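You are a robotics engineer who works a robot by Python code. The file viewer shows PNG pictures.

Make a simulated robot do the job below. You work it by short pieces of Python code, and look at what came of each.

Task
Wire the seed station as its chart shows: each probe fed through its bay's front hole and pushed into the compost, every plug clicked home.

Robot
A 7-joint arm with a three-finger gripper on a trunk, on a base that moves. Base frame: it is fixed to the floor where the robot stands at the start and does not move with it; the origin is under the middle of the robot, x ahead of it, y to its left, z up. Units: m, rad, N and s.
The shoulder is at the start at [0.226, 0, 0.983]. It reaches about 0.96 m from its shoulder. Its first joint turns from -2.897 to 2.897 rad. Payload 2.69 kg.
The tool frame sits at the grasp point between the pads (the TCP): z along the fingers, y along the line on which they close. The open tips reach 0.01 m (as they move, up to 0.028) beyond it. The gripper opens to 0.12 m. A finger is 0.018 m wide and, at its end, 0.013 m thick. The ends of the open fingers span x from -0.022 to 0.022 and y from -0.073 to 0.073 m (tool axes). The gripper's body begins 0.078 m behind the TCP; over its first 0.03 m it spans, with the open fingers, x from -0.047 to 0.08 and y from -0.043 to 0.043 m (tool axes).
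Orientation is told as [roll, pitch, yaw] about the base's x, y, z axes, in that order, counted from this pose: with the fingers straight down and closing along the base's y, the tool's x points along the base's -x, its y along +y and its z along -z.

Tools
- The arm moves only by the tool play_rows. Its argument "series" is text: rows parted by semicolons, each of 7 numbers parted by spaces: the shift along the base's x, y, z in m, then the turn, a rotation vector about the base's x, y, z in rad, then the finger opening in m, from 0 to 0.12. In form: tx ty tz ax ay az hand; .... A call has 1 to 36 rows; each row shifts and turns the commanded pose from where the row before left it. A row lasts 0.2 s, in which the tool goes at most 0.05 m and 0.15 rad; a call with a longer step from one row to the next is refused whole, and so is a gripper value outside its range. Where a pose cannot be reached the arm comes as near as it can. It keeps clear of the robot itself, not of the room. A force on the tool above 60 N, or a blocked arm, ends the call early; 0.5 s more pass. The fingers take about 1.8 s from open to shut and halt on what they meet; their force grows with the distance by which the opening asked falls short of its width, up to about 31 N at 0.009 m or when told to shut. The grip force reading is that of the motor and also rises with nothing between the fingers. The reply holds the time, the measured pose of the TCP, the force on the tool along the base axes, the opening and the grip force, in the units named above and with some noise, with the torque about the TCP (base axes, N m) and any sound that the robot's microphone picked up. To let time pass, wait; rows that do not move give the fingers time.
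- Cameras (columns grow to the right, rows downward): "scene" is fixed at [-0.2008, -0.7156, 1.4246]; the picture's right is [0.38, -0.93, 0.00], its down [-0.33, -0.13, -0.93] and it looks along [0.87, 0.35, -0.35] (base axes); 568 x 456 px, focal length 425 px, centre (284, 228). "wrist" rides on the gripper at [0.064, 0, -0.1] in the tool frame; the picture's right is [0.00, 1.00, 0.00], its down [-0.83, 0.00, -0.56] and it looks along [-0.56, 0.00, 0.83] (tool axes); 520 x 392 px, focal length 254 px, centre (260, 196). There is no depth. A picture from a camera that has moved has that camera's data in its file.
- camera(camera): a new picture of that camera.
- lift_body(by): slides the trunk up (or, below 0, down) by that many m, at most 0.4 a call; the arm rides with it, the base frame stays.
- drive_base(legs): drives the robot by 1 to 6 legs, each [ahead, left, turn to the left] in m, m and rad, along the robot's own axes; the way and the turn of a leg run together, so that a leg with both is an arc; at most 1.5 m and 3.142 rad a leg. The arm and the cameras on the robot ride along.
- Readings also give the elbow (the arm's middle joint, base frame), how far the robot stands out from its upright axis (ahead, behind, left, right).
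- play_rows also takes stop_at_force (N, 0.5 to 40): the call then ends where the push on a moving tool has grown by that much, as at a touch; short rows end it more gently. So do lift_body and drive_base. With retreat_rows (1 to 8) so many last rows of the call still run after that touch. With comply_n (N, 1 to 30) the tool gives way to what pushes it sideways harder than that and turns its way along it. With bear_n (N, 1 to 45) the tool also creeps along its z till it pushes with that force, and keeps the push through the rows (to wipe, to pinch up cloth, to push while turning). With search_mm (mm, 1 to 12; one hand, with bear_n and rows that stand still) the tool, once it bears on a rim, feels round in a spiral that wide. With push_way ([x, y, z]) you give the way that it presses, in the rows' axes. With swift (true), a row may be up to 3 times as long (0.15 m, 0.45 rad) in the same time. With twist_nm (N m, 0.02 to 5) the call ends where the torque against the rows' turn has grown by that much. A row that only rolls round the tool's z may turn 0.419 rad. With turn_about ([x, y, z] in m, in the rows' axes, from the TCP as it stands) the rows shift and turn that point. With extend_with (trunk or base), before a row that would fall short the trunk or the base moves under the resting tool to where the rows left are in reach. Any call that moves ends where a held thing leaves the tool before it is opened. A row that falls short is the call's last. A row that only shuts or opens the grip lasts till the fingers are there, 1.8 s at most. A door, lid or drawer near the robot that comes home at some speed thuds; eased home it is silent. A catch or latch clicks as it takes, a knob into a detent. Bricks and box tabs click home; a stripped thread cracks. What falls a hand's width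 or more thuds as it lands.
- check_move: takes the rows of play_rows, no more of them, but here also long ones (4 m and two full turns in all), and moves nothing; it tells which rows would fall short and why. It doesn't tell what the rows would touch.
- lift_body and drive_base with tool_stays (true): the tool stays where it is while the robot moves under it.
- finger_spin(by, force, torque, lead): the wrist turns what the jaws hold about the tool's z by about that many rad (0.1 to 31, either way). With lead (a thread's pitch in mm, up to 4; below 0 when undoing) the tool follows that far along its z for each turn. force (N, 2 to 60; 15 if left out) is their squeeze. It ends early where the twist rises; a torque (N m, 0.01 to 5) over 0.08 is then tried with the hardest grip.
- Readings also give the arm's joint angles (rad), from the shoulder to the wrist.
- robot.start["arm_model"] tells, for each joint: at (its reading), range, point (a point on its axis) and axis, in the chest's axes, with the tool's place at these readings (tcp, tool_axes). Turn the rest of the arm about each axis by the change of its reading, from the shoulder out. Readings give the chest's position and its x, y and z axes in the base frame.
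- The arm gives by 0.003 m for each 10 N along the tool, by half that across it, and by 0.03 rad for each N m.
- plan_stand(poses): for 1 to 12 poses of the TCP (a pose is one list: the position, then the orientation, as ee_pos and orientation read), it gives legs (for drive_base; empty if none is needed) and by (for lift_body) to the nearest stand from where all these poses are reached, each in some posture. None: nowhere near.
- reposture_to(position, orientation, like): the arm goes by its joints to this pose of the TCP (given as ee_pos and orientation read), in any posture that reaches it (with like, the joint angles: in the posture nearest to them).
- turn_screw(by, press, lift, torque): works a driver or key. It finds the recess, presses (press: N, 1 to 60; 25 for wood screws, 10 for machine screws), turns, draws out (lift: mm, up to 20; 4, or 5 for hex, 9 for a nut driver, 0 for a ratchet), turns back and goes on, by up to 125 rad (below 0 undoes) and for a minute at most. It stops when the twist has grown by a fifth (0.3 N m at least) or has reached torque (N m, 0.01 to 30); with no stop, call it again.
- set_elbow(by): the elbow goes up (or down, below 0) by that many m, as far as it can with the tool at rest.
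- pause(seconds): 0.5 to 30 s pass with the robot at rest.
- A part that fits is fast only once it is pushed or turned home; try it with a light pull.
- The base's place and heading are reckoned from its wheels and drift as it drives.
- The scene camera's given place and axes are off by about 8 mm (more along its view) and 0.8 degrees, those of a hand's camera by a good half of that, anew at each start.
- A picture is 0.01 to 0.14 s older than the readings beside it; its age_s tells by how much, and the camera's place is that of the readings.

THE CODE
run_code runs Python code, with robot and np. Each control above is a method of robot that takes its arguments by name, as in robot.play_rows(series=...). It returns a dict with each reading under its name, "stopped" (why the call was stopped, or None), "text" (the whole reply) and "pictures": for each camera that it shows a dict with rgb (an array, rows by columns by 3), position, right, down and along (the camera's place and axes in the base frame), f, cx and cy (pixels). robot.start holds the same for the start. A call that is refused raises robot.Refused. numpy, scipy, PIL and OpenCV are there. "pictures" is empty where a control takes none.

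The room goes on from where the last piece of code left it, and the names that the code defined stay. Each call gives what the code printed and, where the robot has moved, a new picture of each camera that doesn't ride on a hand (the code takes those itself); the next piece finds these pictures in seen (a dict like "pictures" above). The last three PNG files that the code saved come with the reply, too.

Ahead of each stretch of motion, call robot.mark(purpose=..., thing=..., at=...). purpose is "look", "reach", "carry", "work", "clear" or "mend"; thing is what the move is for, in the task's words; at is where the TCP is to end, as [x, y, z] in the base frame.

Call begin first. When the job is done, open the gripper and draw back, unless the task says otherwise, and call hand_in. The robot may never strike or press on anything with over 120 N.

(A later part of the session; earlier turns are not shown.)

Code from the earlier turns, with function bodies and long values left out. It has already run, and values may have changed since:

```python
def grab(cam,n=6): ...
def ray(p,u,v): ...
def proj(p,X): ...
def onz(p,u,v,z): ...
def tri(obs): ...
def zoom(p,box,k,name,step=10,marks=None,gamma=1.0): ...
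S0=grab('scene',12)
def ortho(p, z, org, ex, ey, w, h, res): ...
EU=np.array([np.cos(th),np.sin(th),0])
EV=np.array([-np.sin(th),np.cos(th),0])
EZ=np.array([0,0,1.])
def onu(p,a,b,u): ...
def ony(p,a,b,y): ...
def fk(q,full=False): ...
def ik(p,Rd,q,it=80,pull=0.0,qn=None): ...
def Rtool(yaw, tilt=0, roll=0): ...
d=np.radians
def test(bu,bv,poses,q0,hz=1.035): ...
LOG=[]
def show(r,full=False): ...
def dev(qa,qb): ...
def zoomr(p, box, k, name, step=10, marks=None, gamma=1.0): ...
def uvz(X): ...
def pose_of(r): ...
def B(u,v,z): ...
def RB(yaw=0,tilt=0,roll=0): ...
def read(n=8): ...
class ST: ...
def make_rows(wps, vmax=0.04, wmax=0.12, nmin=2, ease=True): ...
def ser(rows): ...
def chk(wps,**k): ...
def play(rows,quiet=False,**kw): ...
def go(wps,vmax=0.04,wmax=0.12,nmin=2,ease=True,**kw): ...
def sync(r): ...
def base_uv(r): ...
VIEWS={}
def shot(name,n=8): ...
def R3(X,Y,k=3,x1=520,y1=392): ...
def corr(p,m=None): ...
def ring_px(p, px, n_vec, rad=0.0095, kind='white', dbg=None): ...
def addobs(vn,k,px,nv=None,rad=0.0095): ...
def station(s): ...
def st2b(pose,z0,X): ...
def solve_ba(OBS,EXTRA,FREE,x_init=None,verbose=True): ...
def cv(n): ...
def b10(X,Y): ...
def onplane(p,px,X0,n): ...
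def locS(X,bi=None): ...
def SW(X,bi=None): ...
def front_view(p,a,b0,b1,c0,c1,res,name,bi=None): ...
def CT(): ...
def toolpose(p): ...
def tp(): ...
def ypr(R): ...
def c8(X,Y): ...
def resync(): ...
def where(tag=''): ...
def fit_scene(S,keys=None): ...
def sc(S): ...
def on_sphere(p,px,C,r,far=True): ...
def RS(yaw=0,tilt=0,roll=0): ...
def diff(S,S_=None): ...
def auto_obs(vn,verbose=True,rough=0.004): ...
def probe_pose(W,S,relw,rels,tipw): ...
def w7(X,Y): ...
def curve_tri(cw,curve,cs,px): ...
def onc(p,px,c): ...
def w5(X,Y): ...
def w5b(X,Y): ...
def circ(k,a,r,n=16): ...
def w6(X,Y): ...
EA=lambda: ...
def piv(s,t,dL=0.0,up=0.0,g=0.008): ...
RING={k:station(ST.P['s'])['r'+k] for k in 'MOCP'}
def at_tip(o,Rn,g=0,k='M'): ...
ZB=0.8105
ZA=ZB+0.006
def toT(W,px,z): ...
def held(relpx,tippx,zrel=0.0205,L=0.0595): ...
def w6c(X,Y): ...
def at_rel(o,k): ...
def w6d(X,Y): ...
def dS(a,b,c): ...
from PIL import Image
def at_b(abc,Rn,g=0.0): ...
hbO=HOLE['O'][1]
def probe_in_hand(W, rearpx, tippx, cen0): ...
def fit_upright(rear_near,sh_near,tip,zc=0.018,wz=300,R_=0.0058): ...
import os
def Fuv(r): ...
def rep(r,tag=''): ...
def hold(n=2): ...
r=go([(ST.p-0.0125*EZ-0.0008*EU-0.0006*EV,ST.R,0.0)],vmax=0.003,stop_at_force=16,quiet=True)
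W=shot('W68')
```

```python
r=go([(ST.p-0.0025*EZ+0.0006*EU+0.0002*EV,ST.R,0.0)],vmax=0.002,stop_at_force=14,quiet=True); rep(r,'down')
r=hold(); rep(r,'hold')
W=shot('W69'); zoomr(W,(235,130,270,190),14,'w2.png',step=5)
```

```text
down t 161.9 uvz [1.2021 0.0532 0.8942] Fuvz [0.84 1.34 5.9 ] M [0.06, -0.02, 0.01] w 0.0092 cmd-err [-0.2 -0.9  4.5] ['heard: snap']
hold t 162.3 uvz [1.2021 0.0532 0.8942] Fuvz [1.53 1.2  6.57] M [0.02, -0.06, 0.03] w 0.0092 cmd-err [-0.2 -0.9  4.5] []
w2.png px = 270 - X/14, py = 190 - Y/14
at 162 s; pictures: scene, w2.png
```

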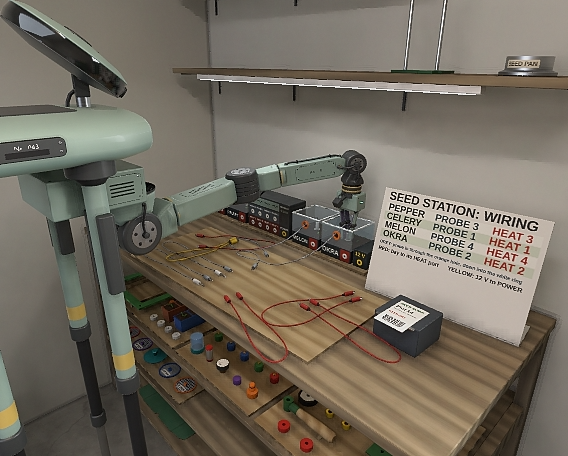

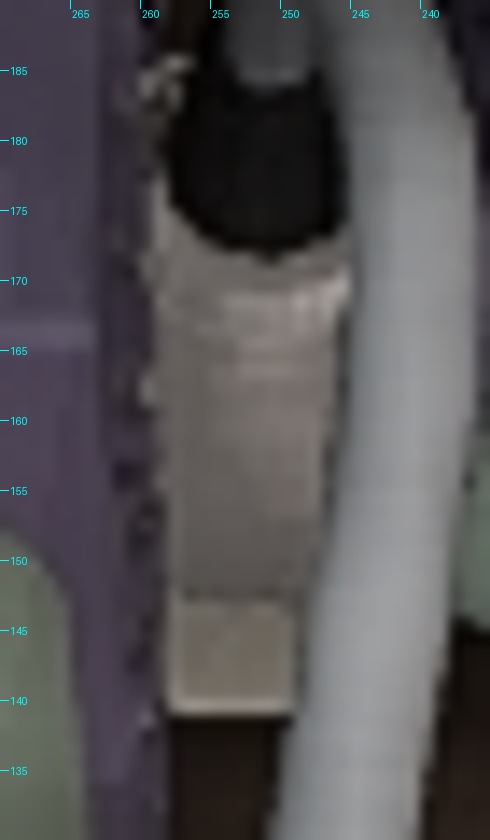

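```python
robot.mark(purpose='work',thing='OKRA probe, light pull to check it',at=[float(x) for x in ST.p+0.005*EZ])
r=go([(ST.p+0.0055*EZ+0.0003*EU+0.0003*EV,ST.R,0.0)],vmax=0.003,quiet=True); rep(r,'unload')
for i in range(3):
    r=play([[0,0,0.0013,0,0,0,0.0]],quiet=True); rep(r,'pull')
    if Fuv(r)[2]<-2 or r['ee_pos'][2]>0.8965: break
r=hold(); rep(r,'hold')
```

```text
unload t 163.5 uvz [1.2024 0.0532 0.8942] Fuvz [-0.05  0.63  0.  ] M [0.03, -0.01, 0.02] w 0.0092 cmd-err [-0.2 -1.1 -1. ] []
pull t 164.2 uvz [1.2005 0.0541 0.8952] Fuvz [-0.24 -0.21  0.7 ] M [0.04, 0.04, -0.01] w 0.0092 cmd-err [-2.1 -0.3 -1.3] []
pull t 164.7 uvz [1.2017 0.0545 0.8971] Fuvz [-0.03 -0.45 -0.2 ] M [0.0, 0.06, 0.0] w 0.0092 cmd-err [-0.9  0.1 -0.7] []
hold t 165.1 uvz [1.2017 0.0545 0.8971] Fuvz [-0.89  0.27 -0.18] M [0.03, 0.08, -0.02] w 0.0092 cmd-err [-0.9  0.1 -0.7] []
at 165 s; pictures: scene
```

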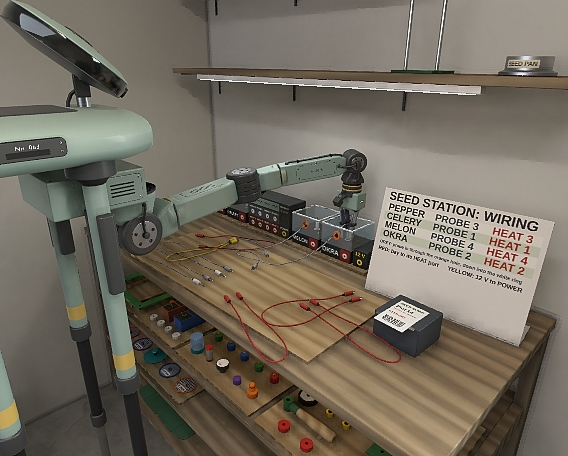

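```python
r=go([(ST.p-0.0075*EZ,ST.R,0.0)],vmax=0.003,stop_at_force=8,quiet=True); rep(r,'seat')
W=shot('W70'); zoomr(W,(235,130,270,190),14,'w1.png',step=5)
up=SW([0.050,hbO,0.150])
robot.mark(purpose='clear',thing='OKRA probe',at=[float(x) for x in up])
r=go([(ST.p+0.002*EZ,ST.R,0.024)],nmin=3,quiet=True); rep(r,'open')
r=go([(ST.p+0.035*EZ,ST.R,0.028),(up,RS(0,3),0.028)],vmax=0.03,quiet=True); rep(r,'up')
W=shot('W71'); zoomr(W,(130,0,520,260),3,'w2.png',step=20)
S=grab('scene',8); zoom(S,(280,190,380,270),10,'s.png',step=10)
```

```text
seat t 166.1 uvz [1.201 0.054 0.895] Fuvz [0.4  1.36 5.5 ] M [0.05, 0.02, 0.02] w 0.0092 cmd-err [-1.7 -0.3  4.7] []
w1.png px = 270 - X/14, py = 190 - Y/14
open t 168.1 uvz [1.2013 0.0541 0.8934] Fuvz [ 0.48 -0.88 -0.8 ] M [-0.03, 0.03, 0.02] w 0.0238 cmd-err [-1.3 -0.3  1.1] []
up t 169.9 uvz [1.184  0.0559 0.9832] Fuvz [ 0.29  0.34 -0.2 ] M [0.0, -0.02, 0.04] w 0.0277 cmd-err [-2.1  0.9  0.9] []
w2.png px = 520 - X/3, py = 260 - Y/3
at 170 s; pictures: scene, w1.png, w2.png, s.png
```

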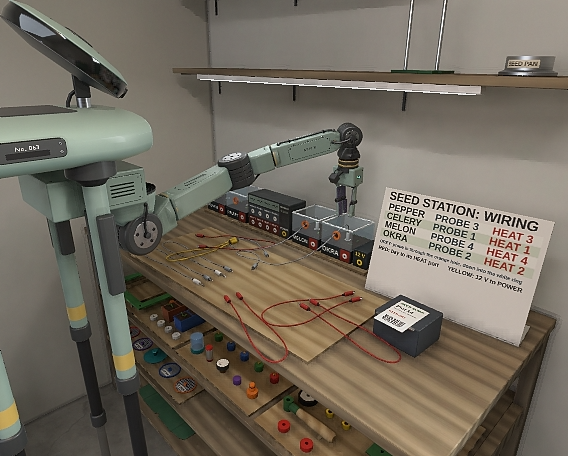

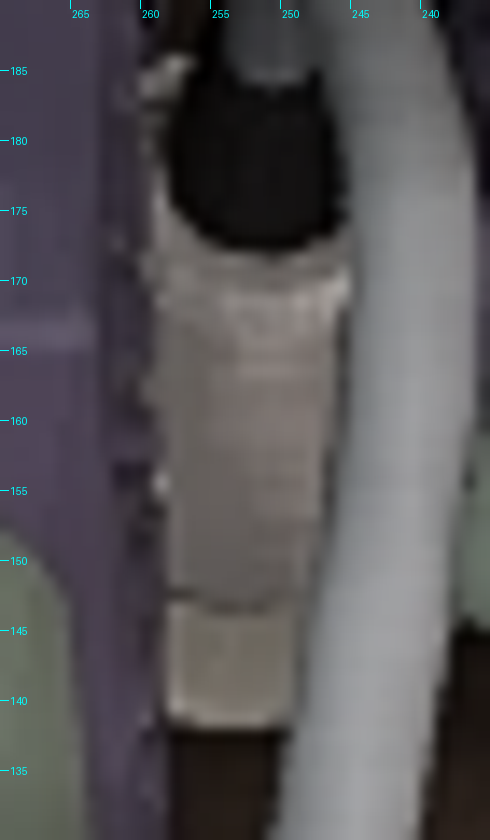

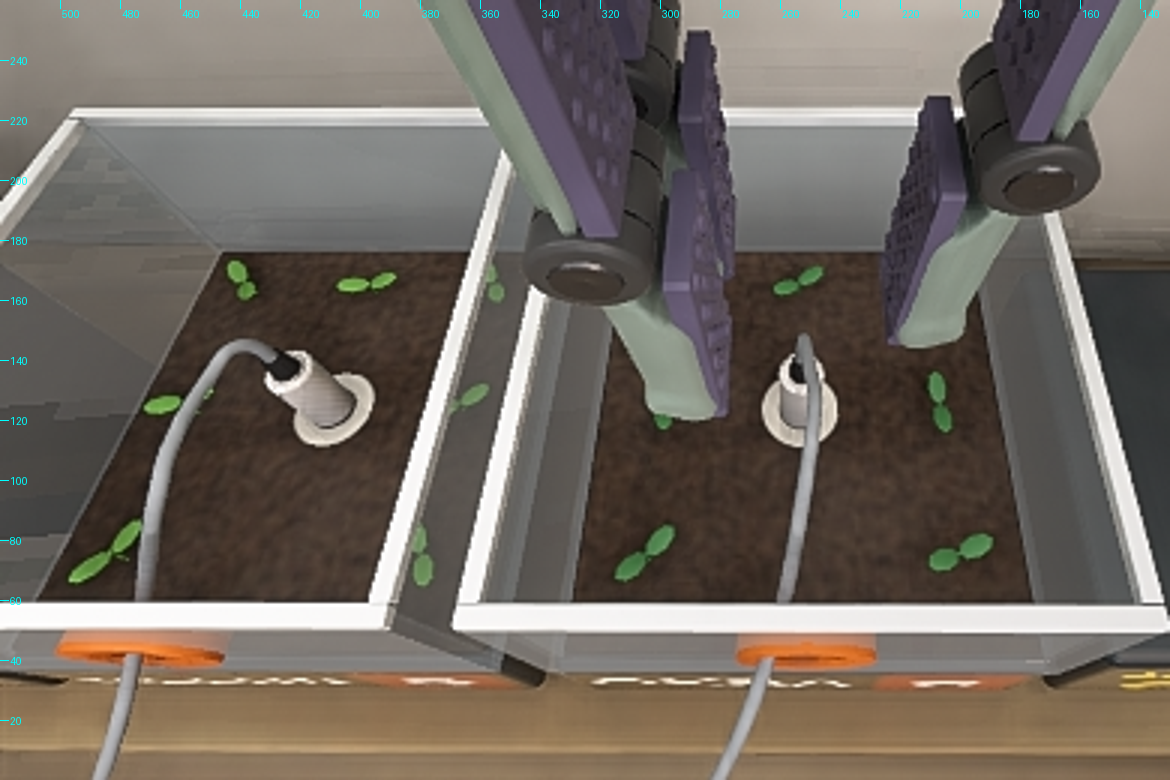

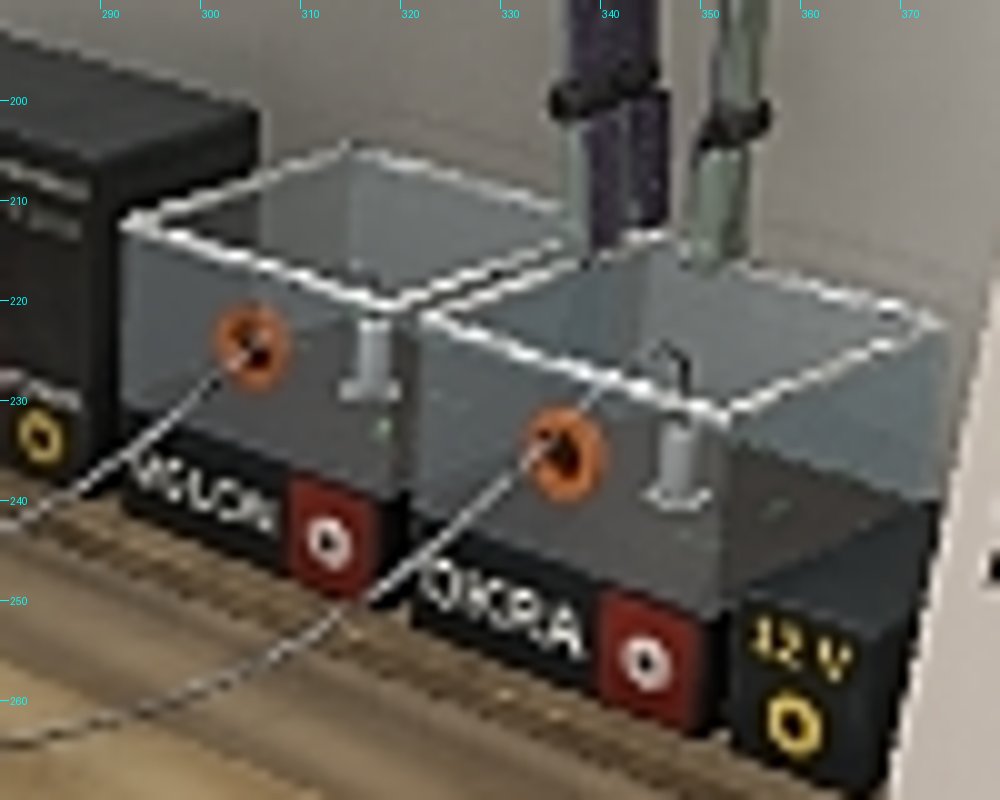

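```python
W=shot('W72',n=24); Wc=corr(W)
def rimpts(k,h,R_=0.0058,n=24):
    return [proj(Wc,SW(RING[k]+np.array([R_*np.cos(a_),R_*np.sin(a_),h]))) for a_ in np.linspace(0,2*np.pi,n,endpoint=False)]
zoomr(W,(385,105,445,150),16,'w1.png',step=5)
zoomr(W,(233,105,273,150),16,'w2.png',step=5)
for k in 'MO':
    print(k,[np.round(proj(Wc,SW(RING[k]+[0,0,h_])),1) for h_ in (0,0.025,0.026,0.027,0.028)])
    print(k,'near edge',[np.round(proj(Wc,SW(RING[k]+[-0.0058,0,h_])),1) for h_ in (0,0.001,0.025,0.026,0.027,0.028)])
```

```text
w1.png px = 445 - X/16, py = 150 - Y/16
w2.png px = 273 - X/16, py = 150 - Y/16
M [array([409.6, 125.5]), array([424.1, 137.5]), array([424.7, 138. ]), array([425.4, 138.6]), array([426. , 139.1])]
M near edge [array([412. , 119.2]), array([412.6, 119.6]), array([427. , 130.7]), array([427.6, 131.2]), array([428.3, 131.8]), array([429. , 132.3])]
O [array([254.9, 125.3]), array([254.6, 137.3]), array([254.6, 137.8]), array([254.6, 138.4]), array([254.6, 138.9])]
O near edge [array([254.9, 119. ]), array([254.9, 119.4]), array([254.5, 130.5]), array([254.5, 131. ]), array([254.5, 131.5]), array([254.5, 132.1])]
at 170 s; pictures: w1.png, w2.png
```

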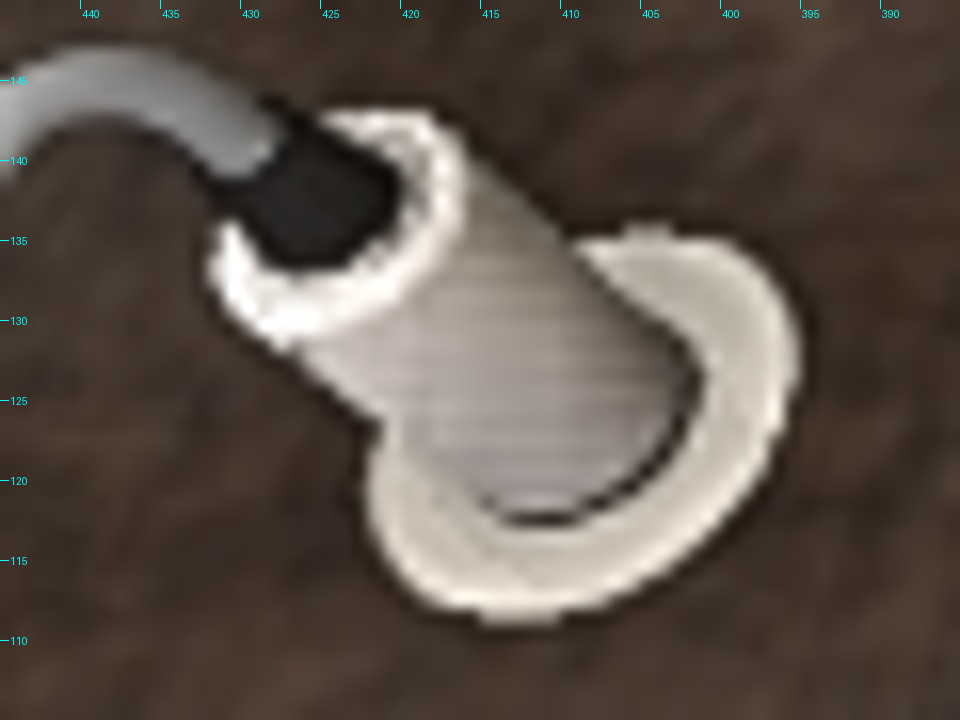

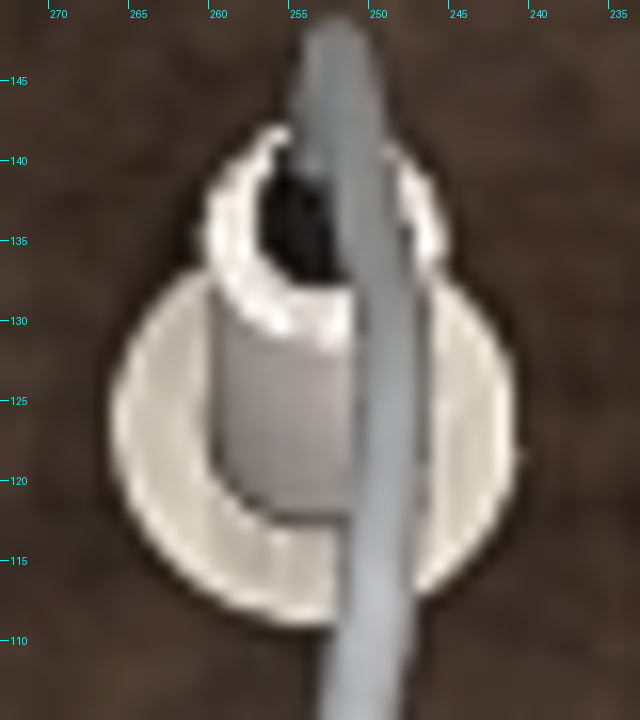

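```python
S=grab('scene',16); Sc=sc(S)
from PIL import ImageDraw
def topmap(pic,name,u0=0.62,u1=1.16,v0=-0.36,v1=0.80,res=0.001,z=ZA-0.003,step=0.05):
    import cv2
    us=np.arange(u1,u0,-res); vs=np.arange(v1,v0,-res)
    U,V=np.meshgrid(us,vs,indexing='ij')
    X=U[...,None]*EU+V[...,None]*EV+z*EZ
    D=X-pic['position']; zc=D@pic['along']
    px=pic['cx']+pic['f']*(D@pic['right'])/zc; py=pic['cy']+pic['f']*(D@pic['down'])/zc
    px[zc<0.01]=-100
    im=cv2.remap(np.clip(pic['rgb'],0,255).astype(np.uint8),(px-0.5).astype(np.float32),(py-0.5).astype(np.float32),cv2.INTER_CUBIC)
    I=Image.fromarray(im); dr=ImageDraw.Draw(I)
    for u in np.arange(np.ceil(u0/step)*step,u1,step):
        y=(u1-u)/res; dr.line([(0,y),(10,y)],fill=(0,255,255)); dr.text((12,y-5),'%.2f'%u,fill=(0,255,255))
    for v in np.arange(np.ceil(v0/step)*step,v1,step):
        x=(v1-v)/res; dr.line([(x,0),(x,10)],fill=(0,255,255)); dr.text((x-10,12),'%.2f'%v,fill=(0,255,255))
    I.save(name); print(name,'u = %.3f - Y*%g, v = %.3f - X*%g'%(u1,res,v1,res))
topmap(Sc,'m.png',res=0.0008)
zoom(S,(130,190,300,300),7,'s.png')
```

```text
m.png u = 1.160 - Y*0.0008, v = 0.800 - X*0.0008
at 170 s; pictures: m.png, s.png
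```

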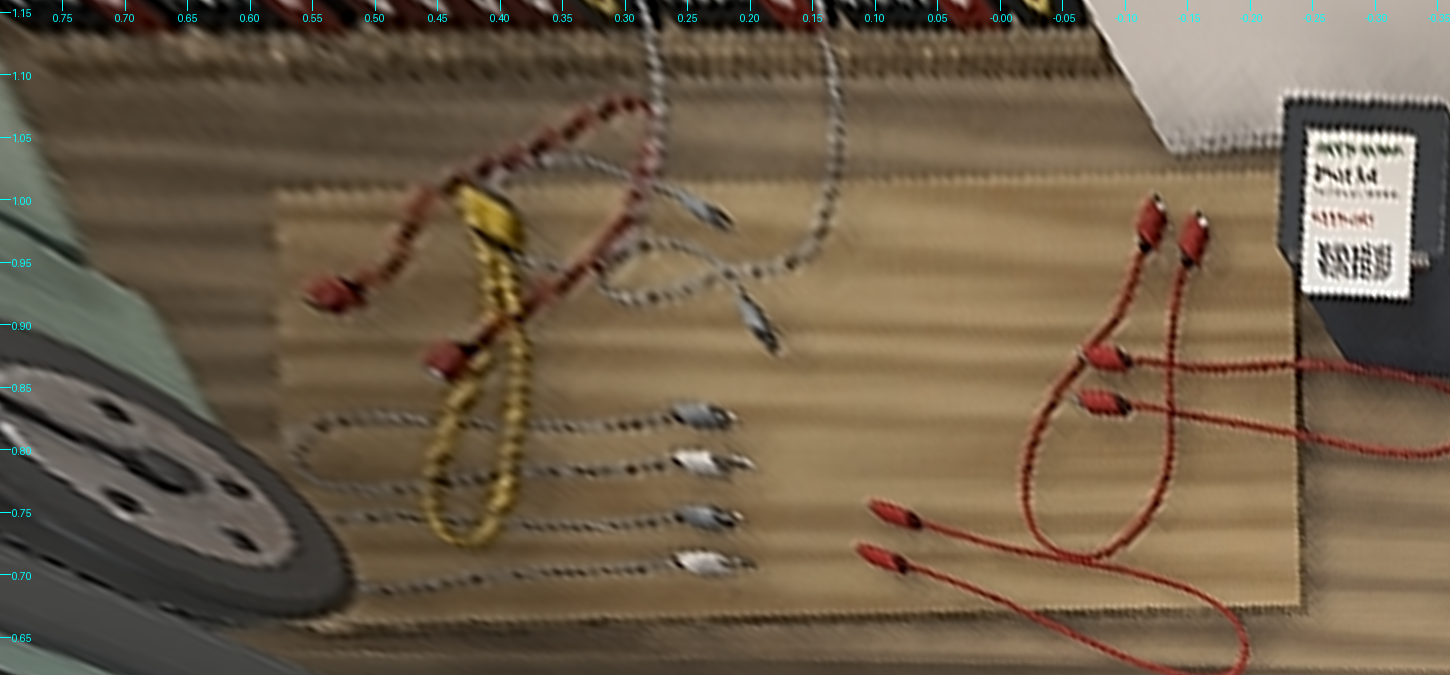

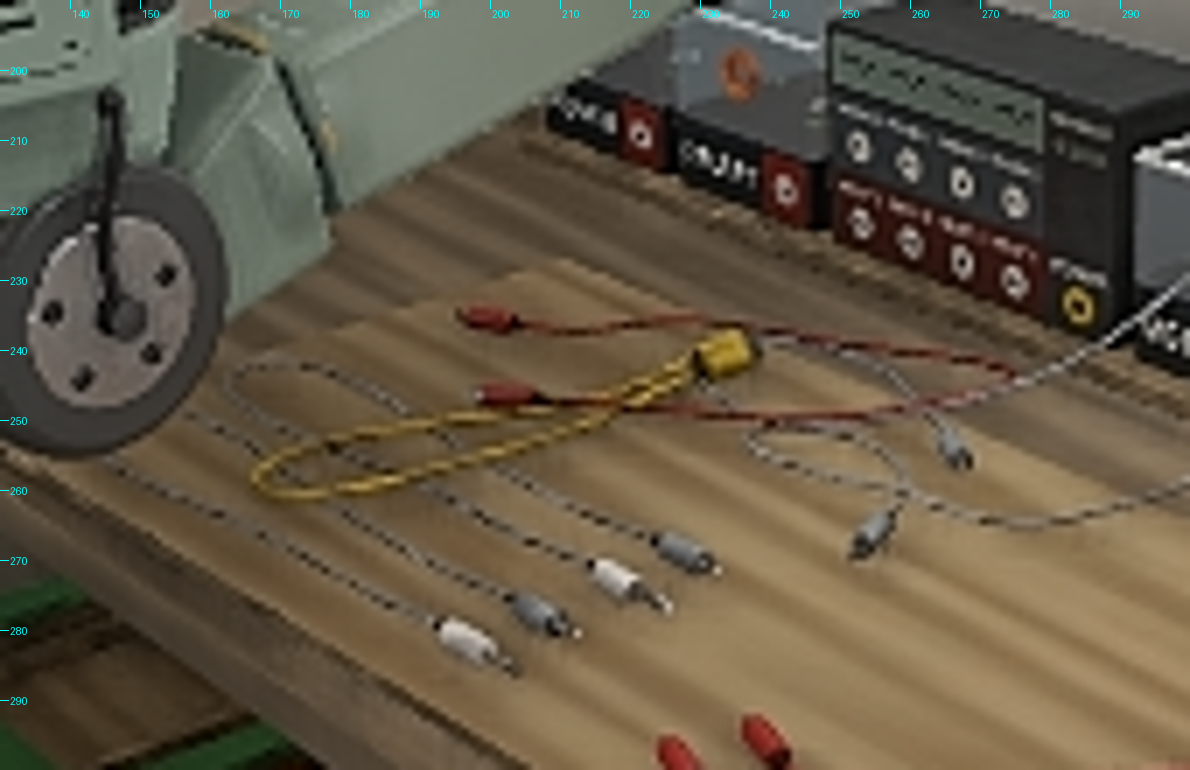

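```python
pT,RT=tp()
cs=[(-0.047,-0.043,-0.078),(-0.047,-0.043,-0.108),(0.047,-0.043,-0.078),(0.047,0.043,-0.078),(-0.047,0.043,-0.078),(0,-0.014,0.025),(0.064,0,-0.1)]
mk=[proj(Sc,pT+RT@np.array(c)) for c in cs]
print(np.round(mk,1))
zoom(S,(320,150,380,220),14,'s.png',marks=mk)
W=VIEWS['W72']
zoomr(W,(0,250,520,392),2.5,'w.png',step=40)
```

```text
[[367.1 184. ]
 [367.6 175. ]
 [349.5 191.1]
 [327.8 185.6]
 [345.6 178.9]
 [349.9 215.6]
 [335.2 182.9]]
Traceback (most recent call last):
  File "code111", line 7, in <module>
    zoomr(W,(0,250,520,392),2.5,'w.png',step=40)
    ~~~~~^^^^^^^^^^^^^^^^^^^^^^^^^^^^^^^^^^^^^^^
  File "code11", line 7, in zoomr
    im=Image.fromarray(rgb).crop((x0,y0,x1,y1)).resize(((x1-x0)*k,(y1-y0)*k),Image.BICUBIC).rotate(180)
       ~~~~~~~~~~~~~~~~~~~~~~~~~~~~~~~~~~~~~~~~~~~~~~~^^^^^^^^^^^^^^^^^^^^^^^^^^^^^^^^^^^^^
TypeError: 'float' object cannot be interpreted as an integer
at 170 s; pictures: s.png
```

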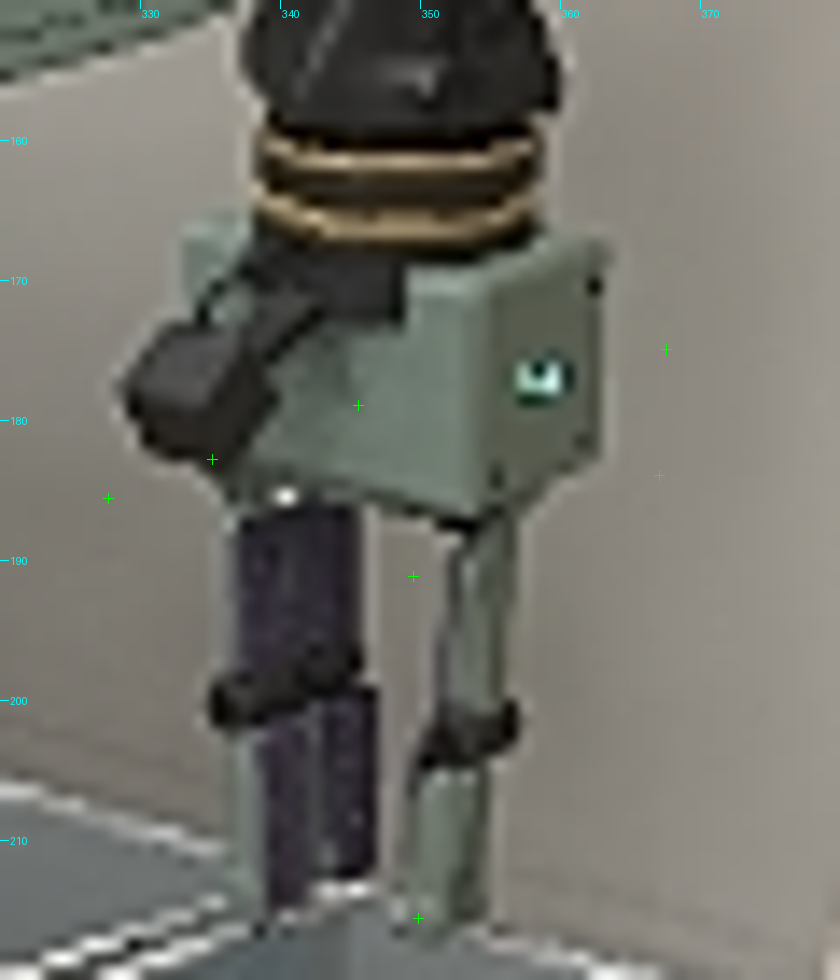

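```python
print(type(S0), robot.start['ee_pos'], robot.start['orientation'])
S0c=sc(S0)
p_,R_=pose_of(robot.start)
mk=[proj(S0c,p_+R_@np.array(c)) for c in cs]
print(np.round(mk,1))
m=np.mean(mk,0).astype(int)
zoom(S0,(max(m[0]-60,0),max(m[1]-70,0),m[0]+60,m[1]+60),7,'s.png',marks=mk)
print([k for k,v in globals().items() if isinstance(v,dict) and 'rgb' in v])
print([ (i,list(x['pictures'].keys())) for i,x in enumerate(LOG) if x.get('pictures')][:10])
```

```text
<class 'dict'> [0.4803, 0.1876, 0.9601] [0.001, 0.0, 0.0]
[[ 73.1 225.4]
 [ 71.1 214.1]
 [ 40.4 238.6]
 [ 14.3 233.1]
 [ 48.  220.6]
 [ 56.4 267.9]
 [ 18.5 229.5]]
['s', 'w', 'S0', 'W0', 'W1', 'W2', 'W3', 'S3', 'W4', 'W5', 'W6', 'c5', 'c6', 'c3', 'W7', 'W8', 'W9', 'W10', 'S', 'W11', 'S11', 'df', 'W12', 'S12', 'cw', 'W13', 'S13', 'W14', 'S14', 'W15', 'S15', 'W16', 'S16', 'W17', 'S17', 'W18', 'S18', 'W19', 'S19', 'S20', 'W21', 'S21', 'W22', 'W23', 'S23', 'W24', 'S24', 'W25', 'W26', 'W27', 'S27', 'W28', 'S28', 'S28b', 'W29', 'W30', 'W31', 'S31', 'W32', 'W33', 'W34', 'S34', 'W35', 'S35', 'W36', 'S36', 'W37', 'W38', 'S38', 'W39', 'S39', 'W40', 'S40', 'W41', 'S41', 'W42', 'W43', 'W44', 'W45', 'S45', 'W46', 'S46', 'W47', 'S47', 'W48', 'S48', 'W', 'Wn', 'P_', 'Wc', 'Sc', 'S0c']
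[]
at 170 s; pictures: s.png
```

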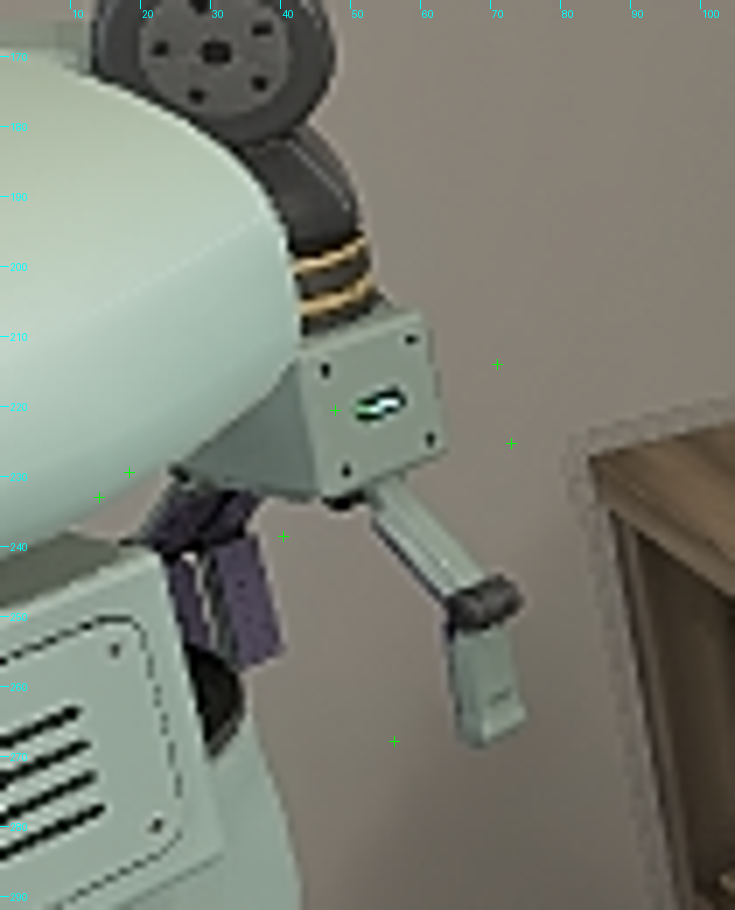

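```python
tiles=[]
for n in ('11','12','13','14','45','46'):
    Sx=globals()['S'+n]; Wx=VIEWS.get('W'+n)
    p_,R_=toolpose(Wx); Sxc=sc(Sx)
    print(n,uvz(p_),ypr(R_))
    mk=[proj(Sxc,p_+R_@np.array(c)) for c in cs]
    m=np.array(proj(Sxc,p_+R_@np.array([0,0,-0.07]))).astype(int)
    zoom(Sx,(m[0]-35,m[1]-45,m[0]+35,m[1]+40),7,'t.png',marks=mk)
    tiles.append(np.array(Image.open('t.png').convert('RGB')))
os.remove('t.png')
Image.fromarray(np.vstack([np.hstack(tiles[:3]),np.hstack(tiles[3:])])).save('s.png')
```

```text
11 [1.0212 0.1919 0.897 ] [-0.11 44.92  0.03]
12 [1.022  0.185  0.9057] [10.96 67.88  0.39]
13 [1.058  0.1843 0.9102] [18.77 67.95  0.54]
14 [1.0827 0.181  0.8995] [18.82 68.03  0.48]
45 [0.8711 0.2671 0.8722] [-89.65   0.09   0.19]
46 [1.0443 0.0514 0.914 ] [10.1   9.55 -0.22]
at 170 s; pictures: s.png
```

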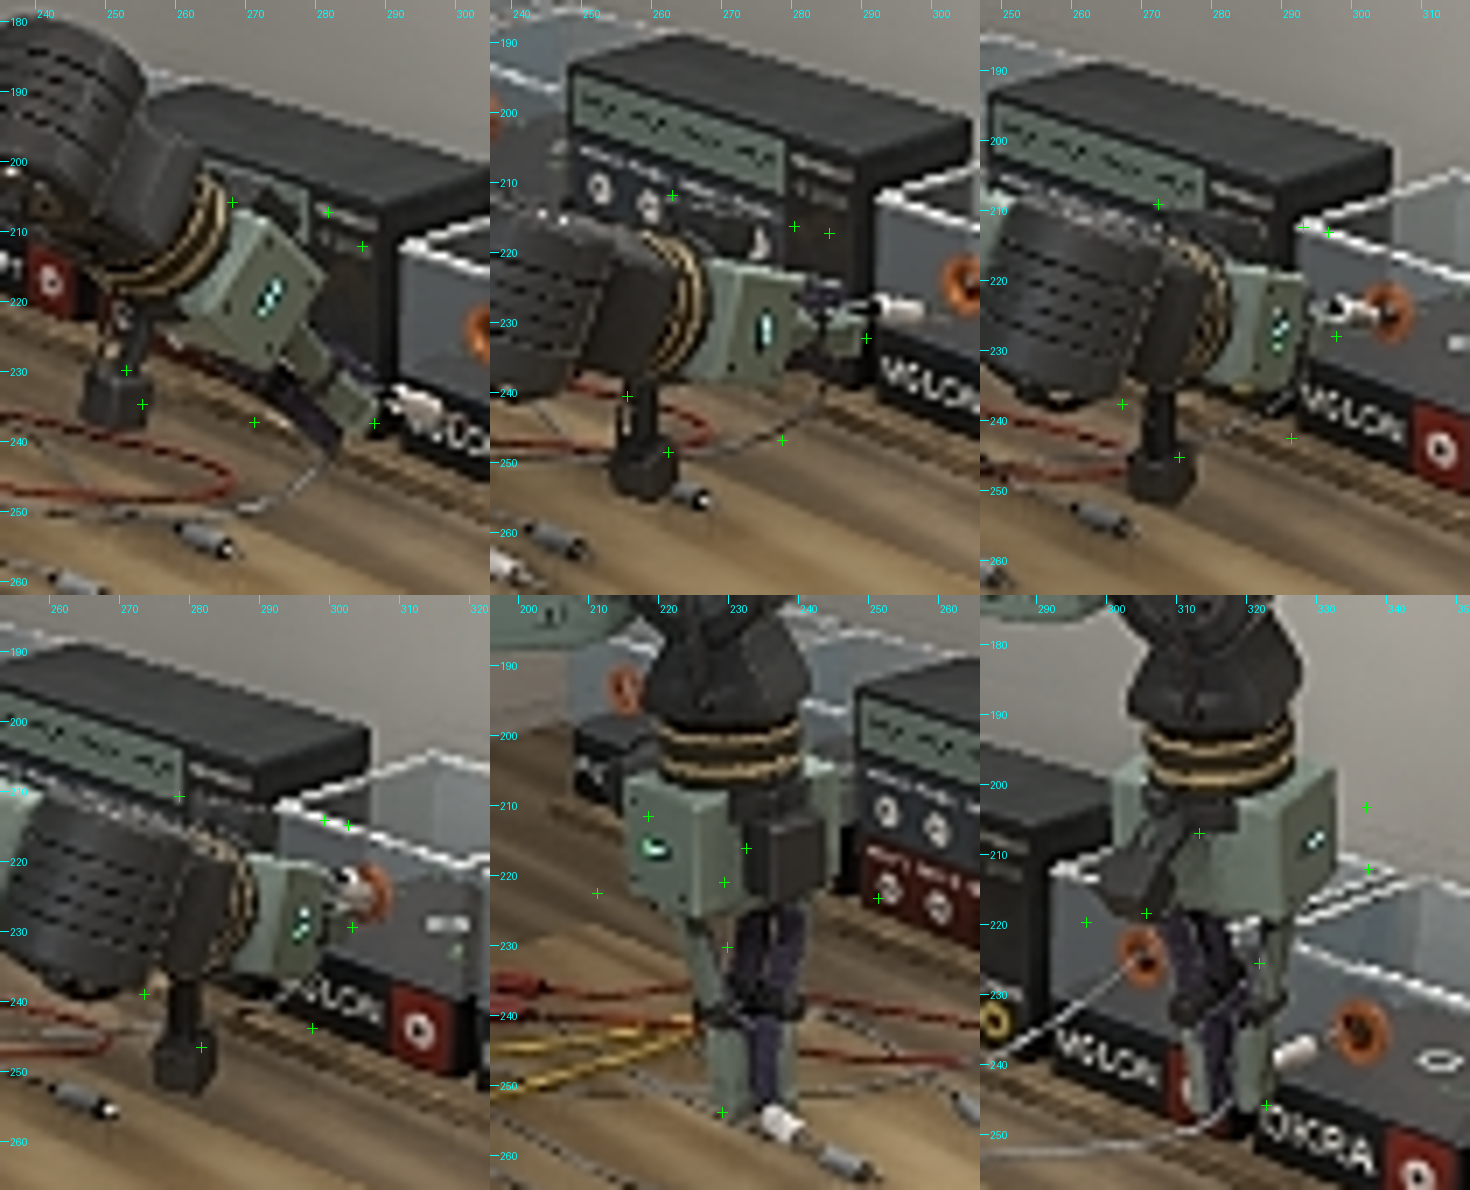

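```python
TG=7.0
def grasp_pose(rear,yaw,t=TG,xr=-0.001,dz=0.0,zb=None):
    # rear: world point of the body's rear end on its axis; the rear fingertip corner ends dz above the surface
    zb=ZB if zb is None else zb
    R=RB(yaw,t); e=np.cos(d(yaw))*EU+np.sin(d(yaw))*EV
    h=rear[2]-zb-dz
    z0=0.025-(h-0.022*np.sin(d(t)))/np.cos(d(t))
    P0=rear+xr*e            # where the axis crosses tool x=0
    return P0-R@np.array([0,0,z0]),R,z0
A=B(0.925,0.520,ZA+0.0005)
pg,Rg_,z0=grasp_pose(A,90); print(uvz(pg),z0)
pre=pg+0.045*EZ-0.008*EV
robot.mark(purpose='reach',thing='red lead plug, for the PEPPER socket',at=[float(x) for x in pg])
wps=[(B(1.10,0.12,0.99),RB(18,4),0.028),(B(0.97,0.40,0.95),RB(68,6),0.028),(pre,Rg_,0.028)]
print(chk(wps)['text'])
r=go(wps,vmax=0.045,wmax=0.14)
W=shot('W73'); Wc=corr(W)
zoomr(W,(0,0,520,392),2,'w.png',step=40)
topmap(Wc,'m.png',u0=0.875,u1=0.975,v0=0.48,v1=0.60,res=0.000125,z=ZA+0.0005,step=0.01)
where()
```

```text
[0.925  0.5164 0.838 ] 0.02115244647438144
every row is in reach
every row is in reach
t 173.4 pos [1.048, 0.106, 0.8844] ori [0.001, -0.127, 1.171] F [-0.6, -0.6, 0.1] w 0.0277 gf 0.1 stop None
    ["joints allow a turn about the tool's z of: [4.887, -1.047]"]
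   uvz [0.9233 0.5071 0.8844] err mm [-1.7 -1.4  1.4] deg 0.3 q [-1.529, 1.721, 1.452, 1.906, -1.634, -1.681, -1.948] elb [0.58 0.58 1.09]
w.png px = 520 - X/2, py = 392 - Y/2
m.png u = 0.975 - Y*0.000125, v = 0.600 - X*0.000125
 true uvz [0.9238 0.5063 0.8835] ypr [90.27  7.25  0.05] vs cmd mm [-1.2 -2.1  0.5]
at 173 s; pictures: scene, w.png, m.png
```

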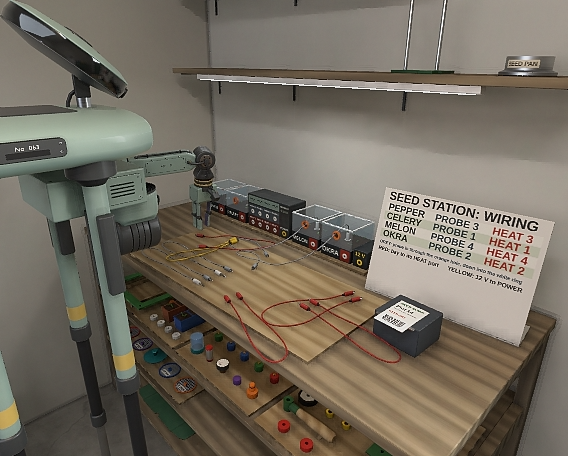

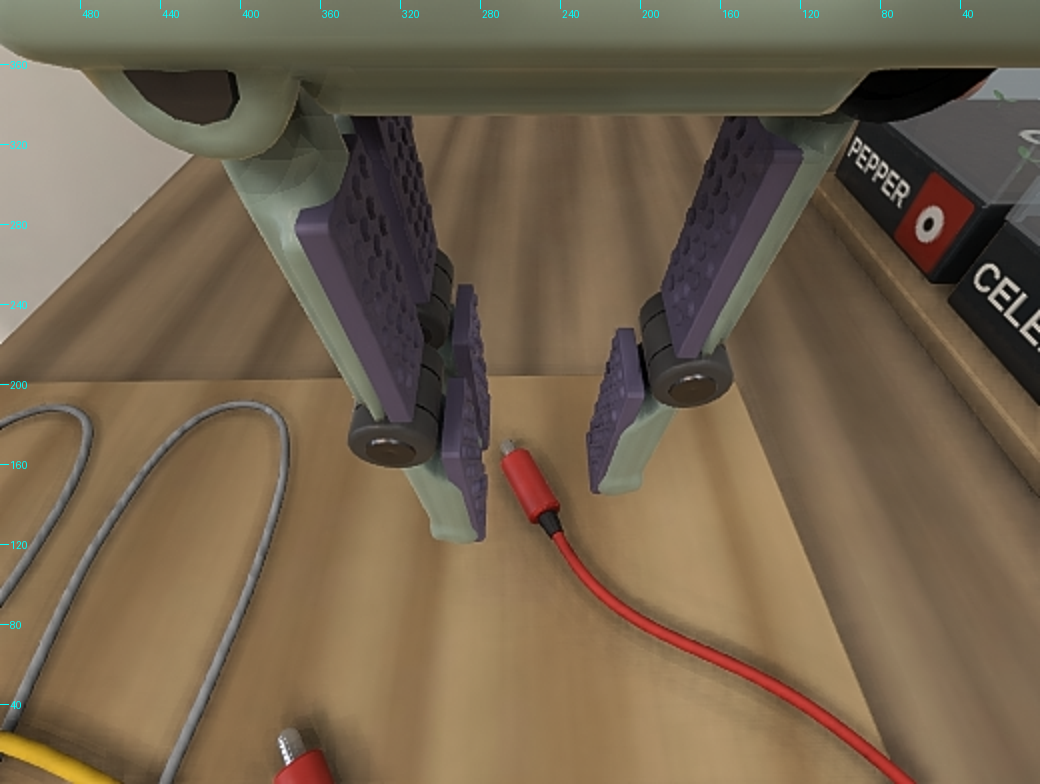

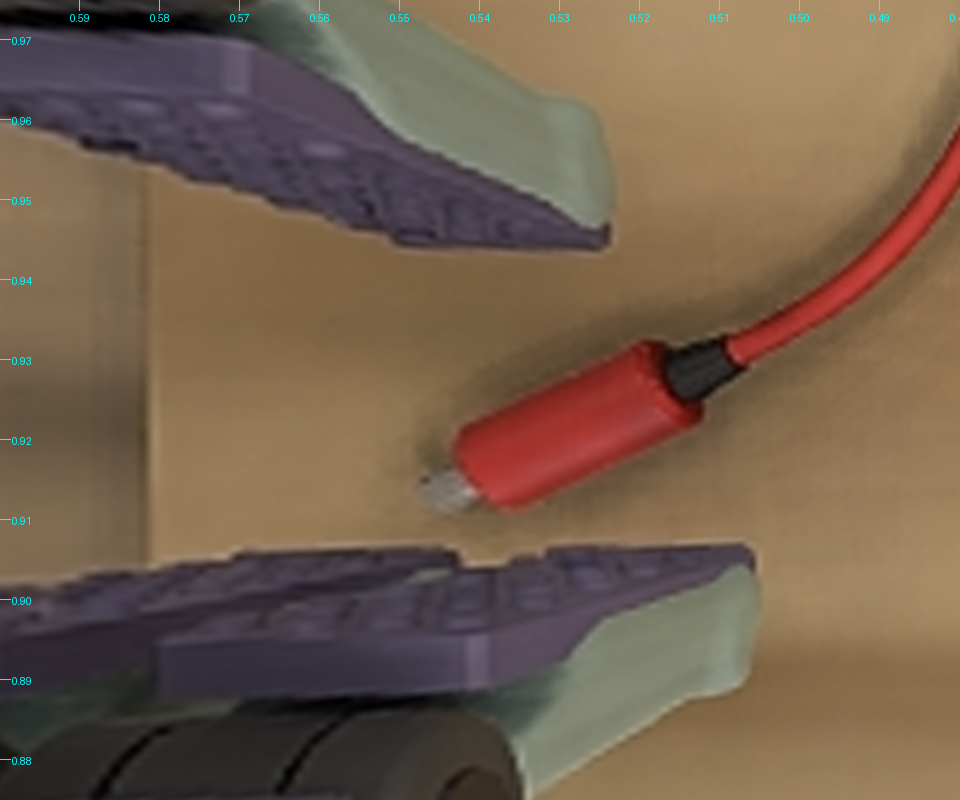

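```python
import cv2
from scipy.optimize import minimize
def projN(pic,X):
    D=X-pic['position']; zc=D@pic['along']
    return np.stack([pic['cx']+pic['f']*(D@pic['right'])/zc,pic['cy']+pic['f']*(D@pic['down'])/zc],-1)
def cyl_pts(a,b,r,n=24):
    e=(b-a)/np.linalg.norm(b-a); n1=np.cross(e,EZ); n1/=np.linalg.norm(n1); n2=np.cross(n1,e)
    t=np.linspace(0,2*np.pi,n,endpoint=False); ring=r*(np.cos(t)[:,None]*n1+np.sin(t)[:,None]*n2)
    return np.vstack([a+ring,b+ring])
def colmask(rgb,col):
    f=np.array(rgb,float)+1; R_,G_,B_=f[...,0],f[...,1],f[...,2]
    if col=='red': m=(R_/G_-1.6)/0.7
    elif col=='yellow': m=(G_/B_-1.9)/0.9
    else: m=(B_/R_-0.68)/0.2
    return np.clip(m,0,1)*np.clip((f.max(2)-45)/20,0,1)
def fit_plug(Wc,u,v,yaw,col,z=None,L=0.026,r=0.0058,name='m.png',draw=True):
    # (u,v): rough rear end of the body
    z=ZA if z is None else z
    M=colmask(Wc['rgb'],col); K=4
    def ends(q):
        a=B(q[0],q[1],z); return a,a+L*(np.cos(d(q[2]))*EU+np.sin(d(q[2]))*EV)
    P0=projN(Wc,cyl_pts(*ends((u,v,yaw)),r)); x0,y0=np.maximum(np.floor(P0.min(0)).astype(int)-22,0); x1,y1=np.minimum(np.ceil(P0.max(0)).astype(int)+22,[520,392])
    Mk=cv2.resize(M[y0:y1,x0:x1],None,fx=K,fy=K,interpolation=cv2.INTER_LINEAR)
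    def poly(a,b,rr):
        P=(projN(Wc,cyl_pts(a,b,rr))-[x0,y0])*K-0.5
        im=np.zeros(Mk.shape,np.uint8); cv2.fillConvexPoly(im,cv2.convexHull((P*16).astype(np.int32)),255,cv2.LINE_AA,4); return im/255.
    def cost(q):
        a,b=ends((q[0]/1000,q[1]/1000,q[2])); e=(b-a)/L
        body=poly(a,b,r)*(1-poly(a-0.009*e,a,0.0034))
        return -np.sum(body*(2*Mk-1))
    best=None
    for du,dv in ((0,0),(3,0),(-3,0),(0,3),(0,-3)):
        s=np.array([u*1000+du,v*1000+dv,yaw],float)
        o=minimize(cost,s,method='Nelder-Mead',options=dict(xatol=0.03,fatol=0.5,initial_simplex=np.vstack([s,s+[2,0,0],s+[0,2,0],s+[0,0,8]])))
        if best is None or o.fun<best.fun: best=o
    q=best.x; a,b=ends((q[0]/1000,q[1]/1000,q[2]))
    if draw:
        K2=9; im=cv2.resize(np.clip(Wc['rgb'],0,255).astype(np.uint8)[y0:y1,x0:x1],None,fx=K2,fy=K2,interpolation=cv2.INTER_CUBIC)
        P=(projN(Wc,cyl_pts(a,b,r))-[x0,y0])*K2-0.5
        cv2.polylines(im,[cv2.convexHull(P.astype(np.int32))],True,(0,255,0),1)
        Image.fromarray(im).rotate(180).save(name)
    print('rear u %.4f v %.4f yaw %.1f fill %.2f'%(q[0]/1000,q[1]/1000,q[2],-best.fun/np.sum(poly(a,b,r))))
    return a,q[2]
A,yawA=fit_plug(Wc,0.9275,0.515,114,'red')
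print(proj(Wc,A),projN(Wc,A))
pg,Rg_,z0=grasp_pose(A,yawA,xr=-0.002,dz=0.0003); print(uvz(pg),z0)
print(chk([(pg+0.012*EZ,Rg_,0.024),(pg,Rg_,0.022)])['text'])
```

```text
rear u 0.9277 v 0.5154 yaw 115.4 fill 0.81
[246.7713 134.0881] [246.7713 134.0881]
[0.9297 0.5112 0.8383] 0.02195845433474846
every row is in reach
every row is in reach
at 173 s; pictures: scene, m.png
```

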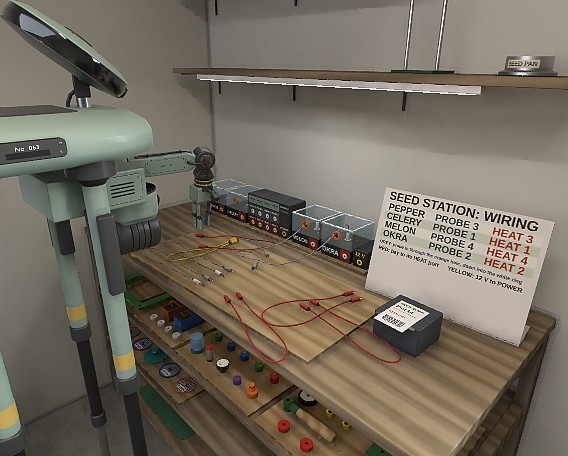

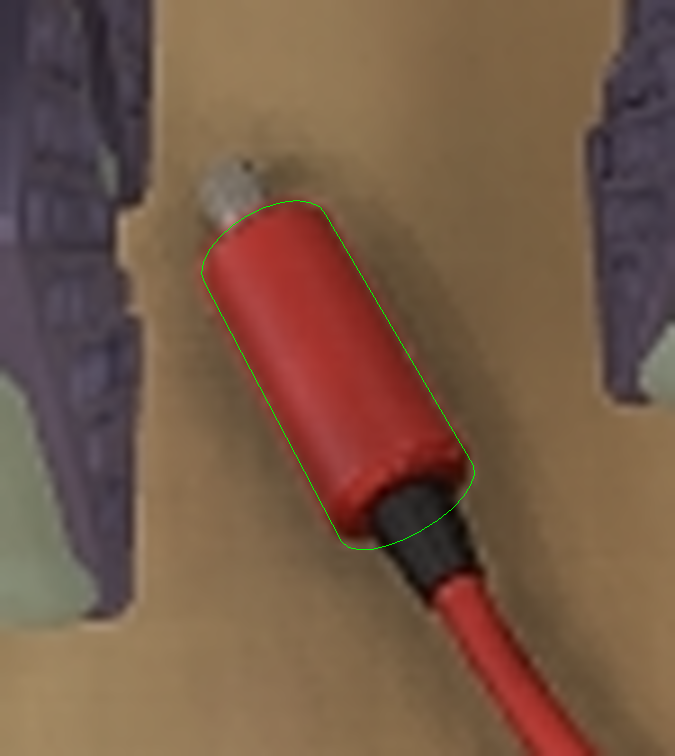

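```python
def cal_off():
    return tp()[0]-ST.p
def descend(A,yawA,col,xr=-0.002,op=0.022,t=TG,zb=None,vn='Wg',mid=0.012,z=None):
    pg,Rn,z0=grasp_pose(A,yawA,t=t,xr=xr,dz=0.0,zb=zb)
    r=go([(pg+mid*EZ,Rn,op+0.002),(pg+0.004*EZ,Rn,op)],vmax=0.025,wmax=0.14,quiet=True); rep(r,'near')
    W=shot(vn); Wc=corr(W); pT,RT=toolpose(W)
    A2,y2=fit_plug(Wc,A@EU,A@EV,yawA,col,r=0.006,L=0.0263,z=z)
    pg2,_,_=grasp_pose(A2,yawA,t=t,xr=xr,zb=zb)
    err=pg2-pT; print('remaining uvz mm',np.round(uvz(err)*1000,1),'yaw diff %.1f'%(y2-ypr(RT)[0]))
    return err
err=descend(A,yawA,'red',vn='W74')
```

```text
near t 175.4 uvz [0.9278 0.5119 0.8439] Fuvz [-0.34  1.05 -0.3 ] M [0.03, 0.01, 0.01] w 0.0216 cmd-err [-1.8  0.7  1.9] []
rear u 0.9281 v 0.5167 yaw 115.1 fill 0.61
remaining uvz mm [ 1.5  0.9 -4.8] yaw diff -0.5
at 175 s; pictures: scene, m.png
```

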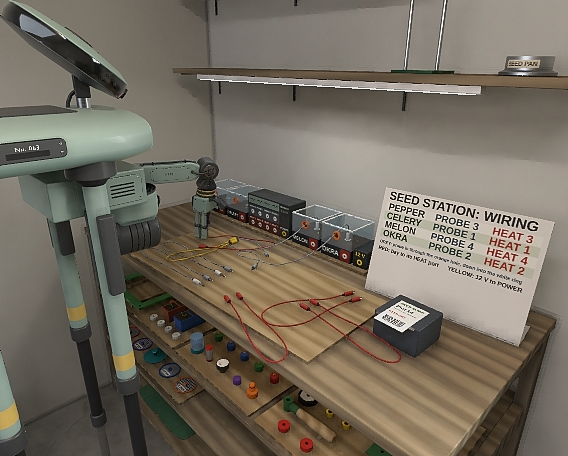

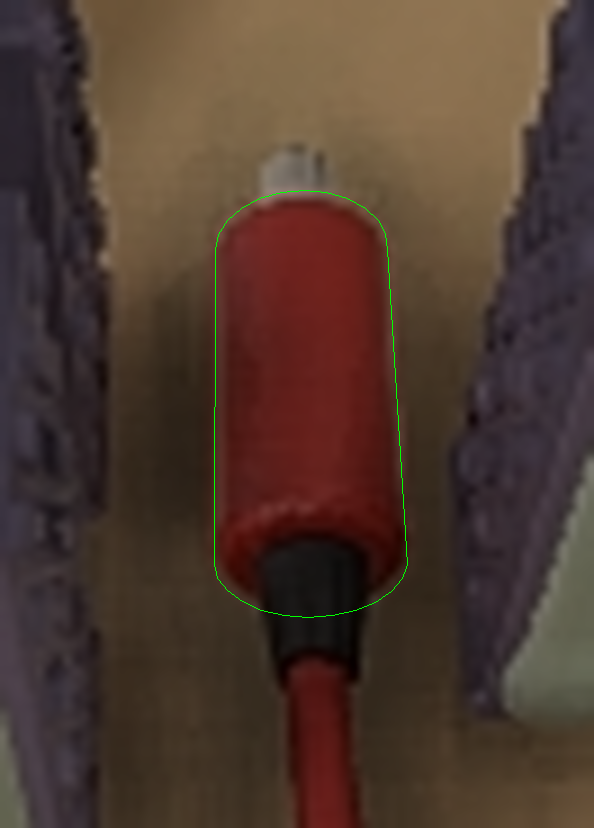

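```python
def touch_close(err,extra=0.0015):
    r=go([(ST.p+err-extra*EZ,ST.R,ST.g)],vmax=0.003,stop_at_force=2.5,quiet=True); rep(r,'touch')
    r=play([[0,0,0,0,0,0,0.0]],quiet=True); rep(r,'close')
    return r
r=touch_close(err)
W=shot('W75'); zoomr(W,(215,130,285,230),9,'w1.png',step=5)
where()
```

```text
touch t 176.6 uvz [0.9294 0.5114 0.8388] Fuvz [ 0.08 -0.18  0.1 ] M [-0.01, 0.02, -0.01] w 0.0216 cmd-err [0. 0. 0.] ['stopped in row 3: the force on the tool chang']
close t 177.3 uvz [0.9293 0.5115 0.8387] Fuvz [ 0.08 -0.19  0.07] M [-0.05, -0.04, -0.02] w 0.012 cmd-err [-0.   0.1 -0.1] []
w1.png px = 285 - X/9, py = 230 - Y/9
 true uvz [0.9284 0.5094 0.8392] ypr [115.57   7.05   0.28] vs cmd mm [-1.  -1.9  0.4]
at 177 s; pictures: scene, w1.png
```

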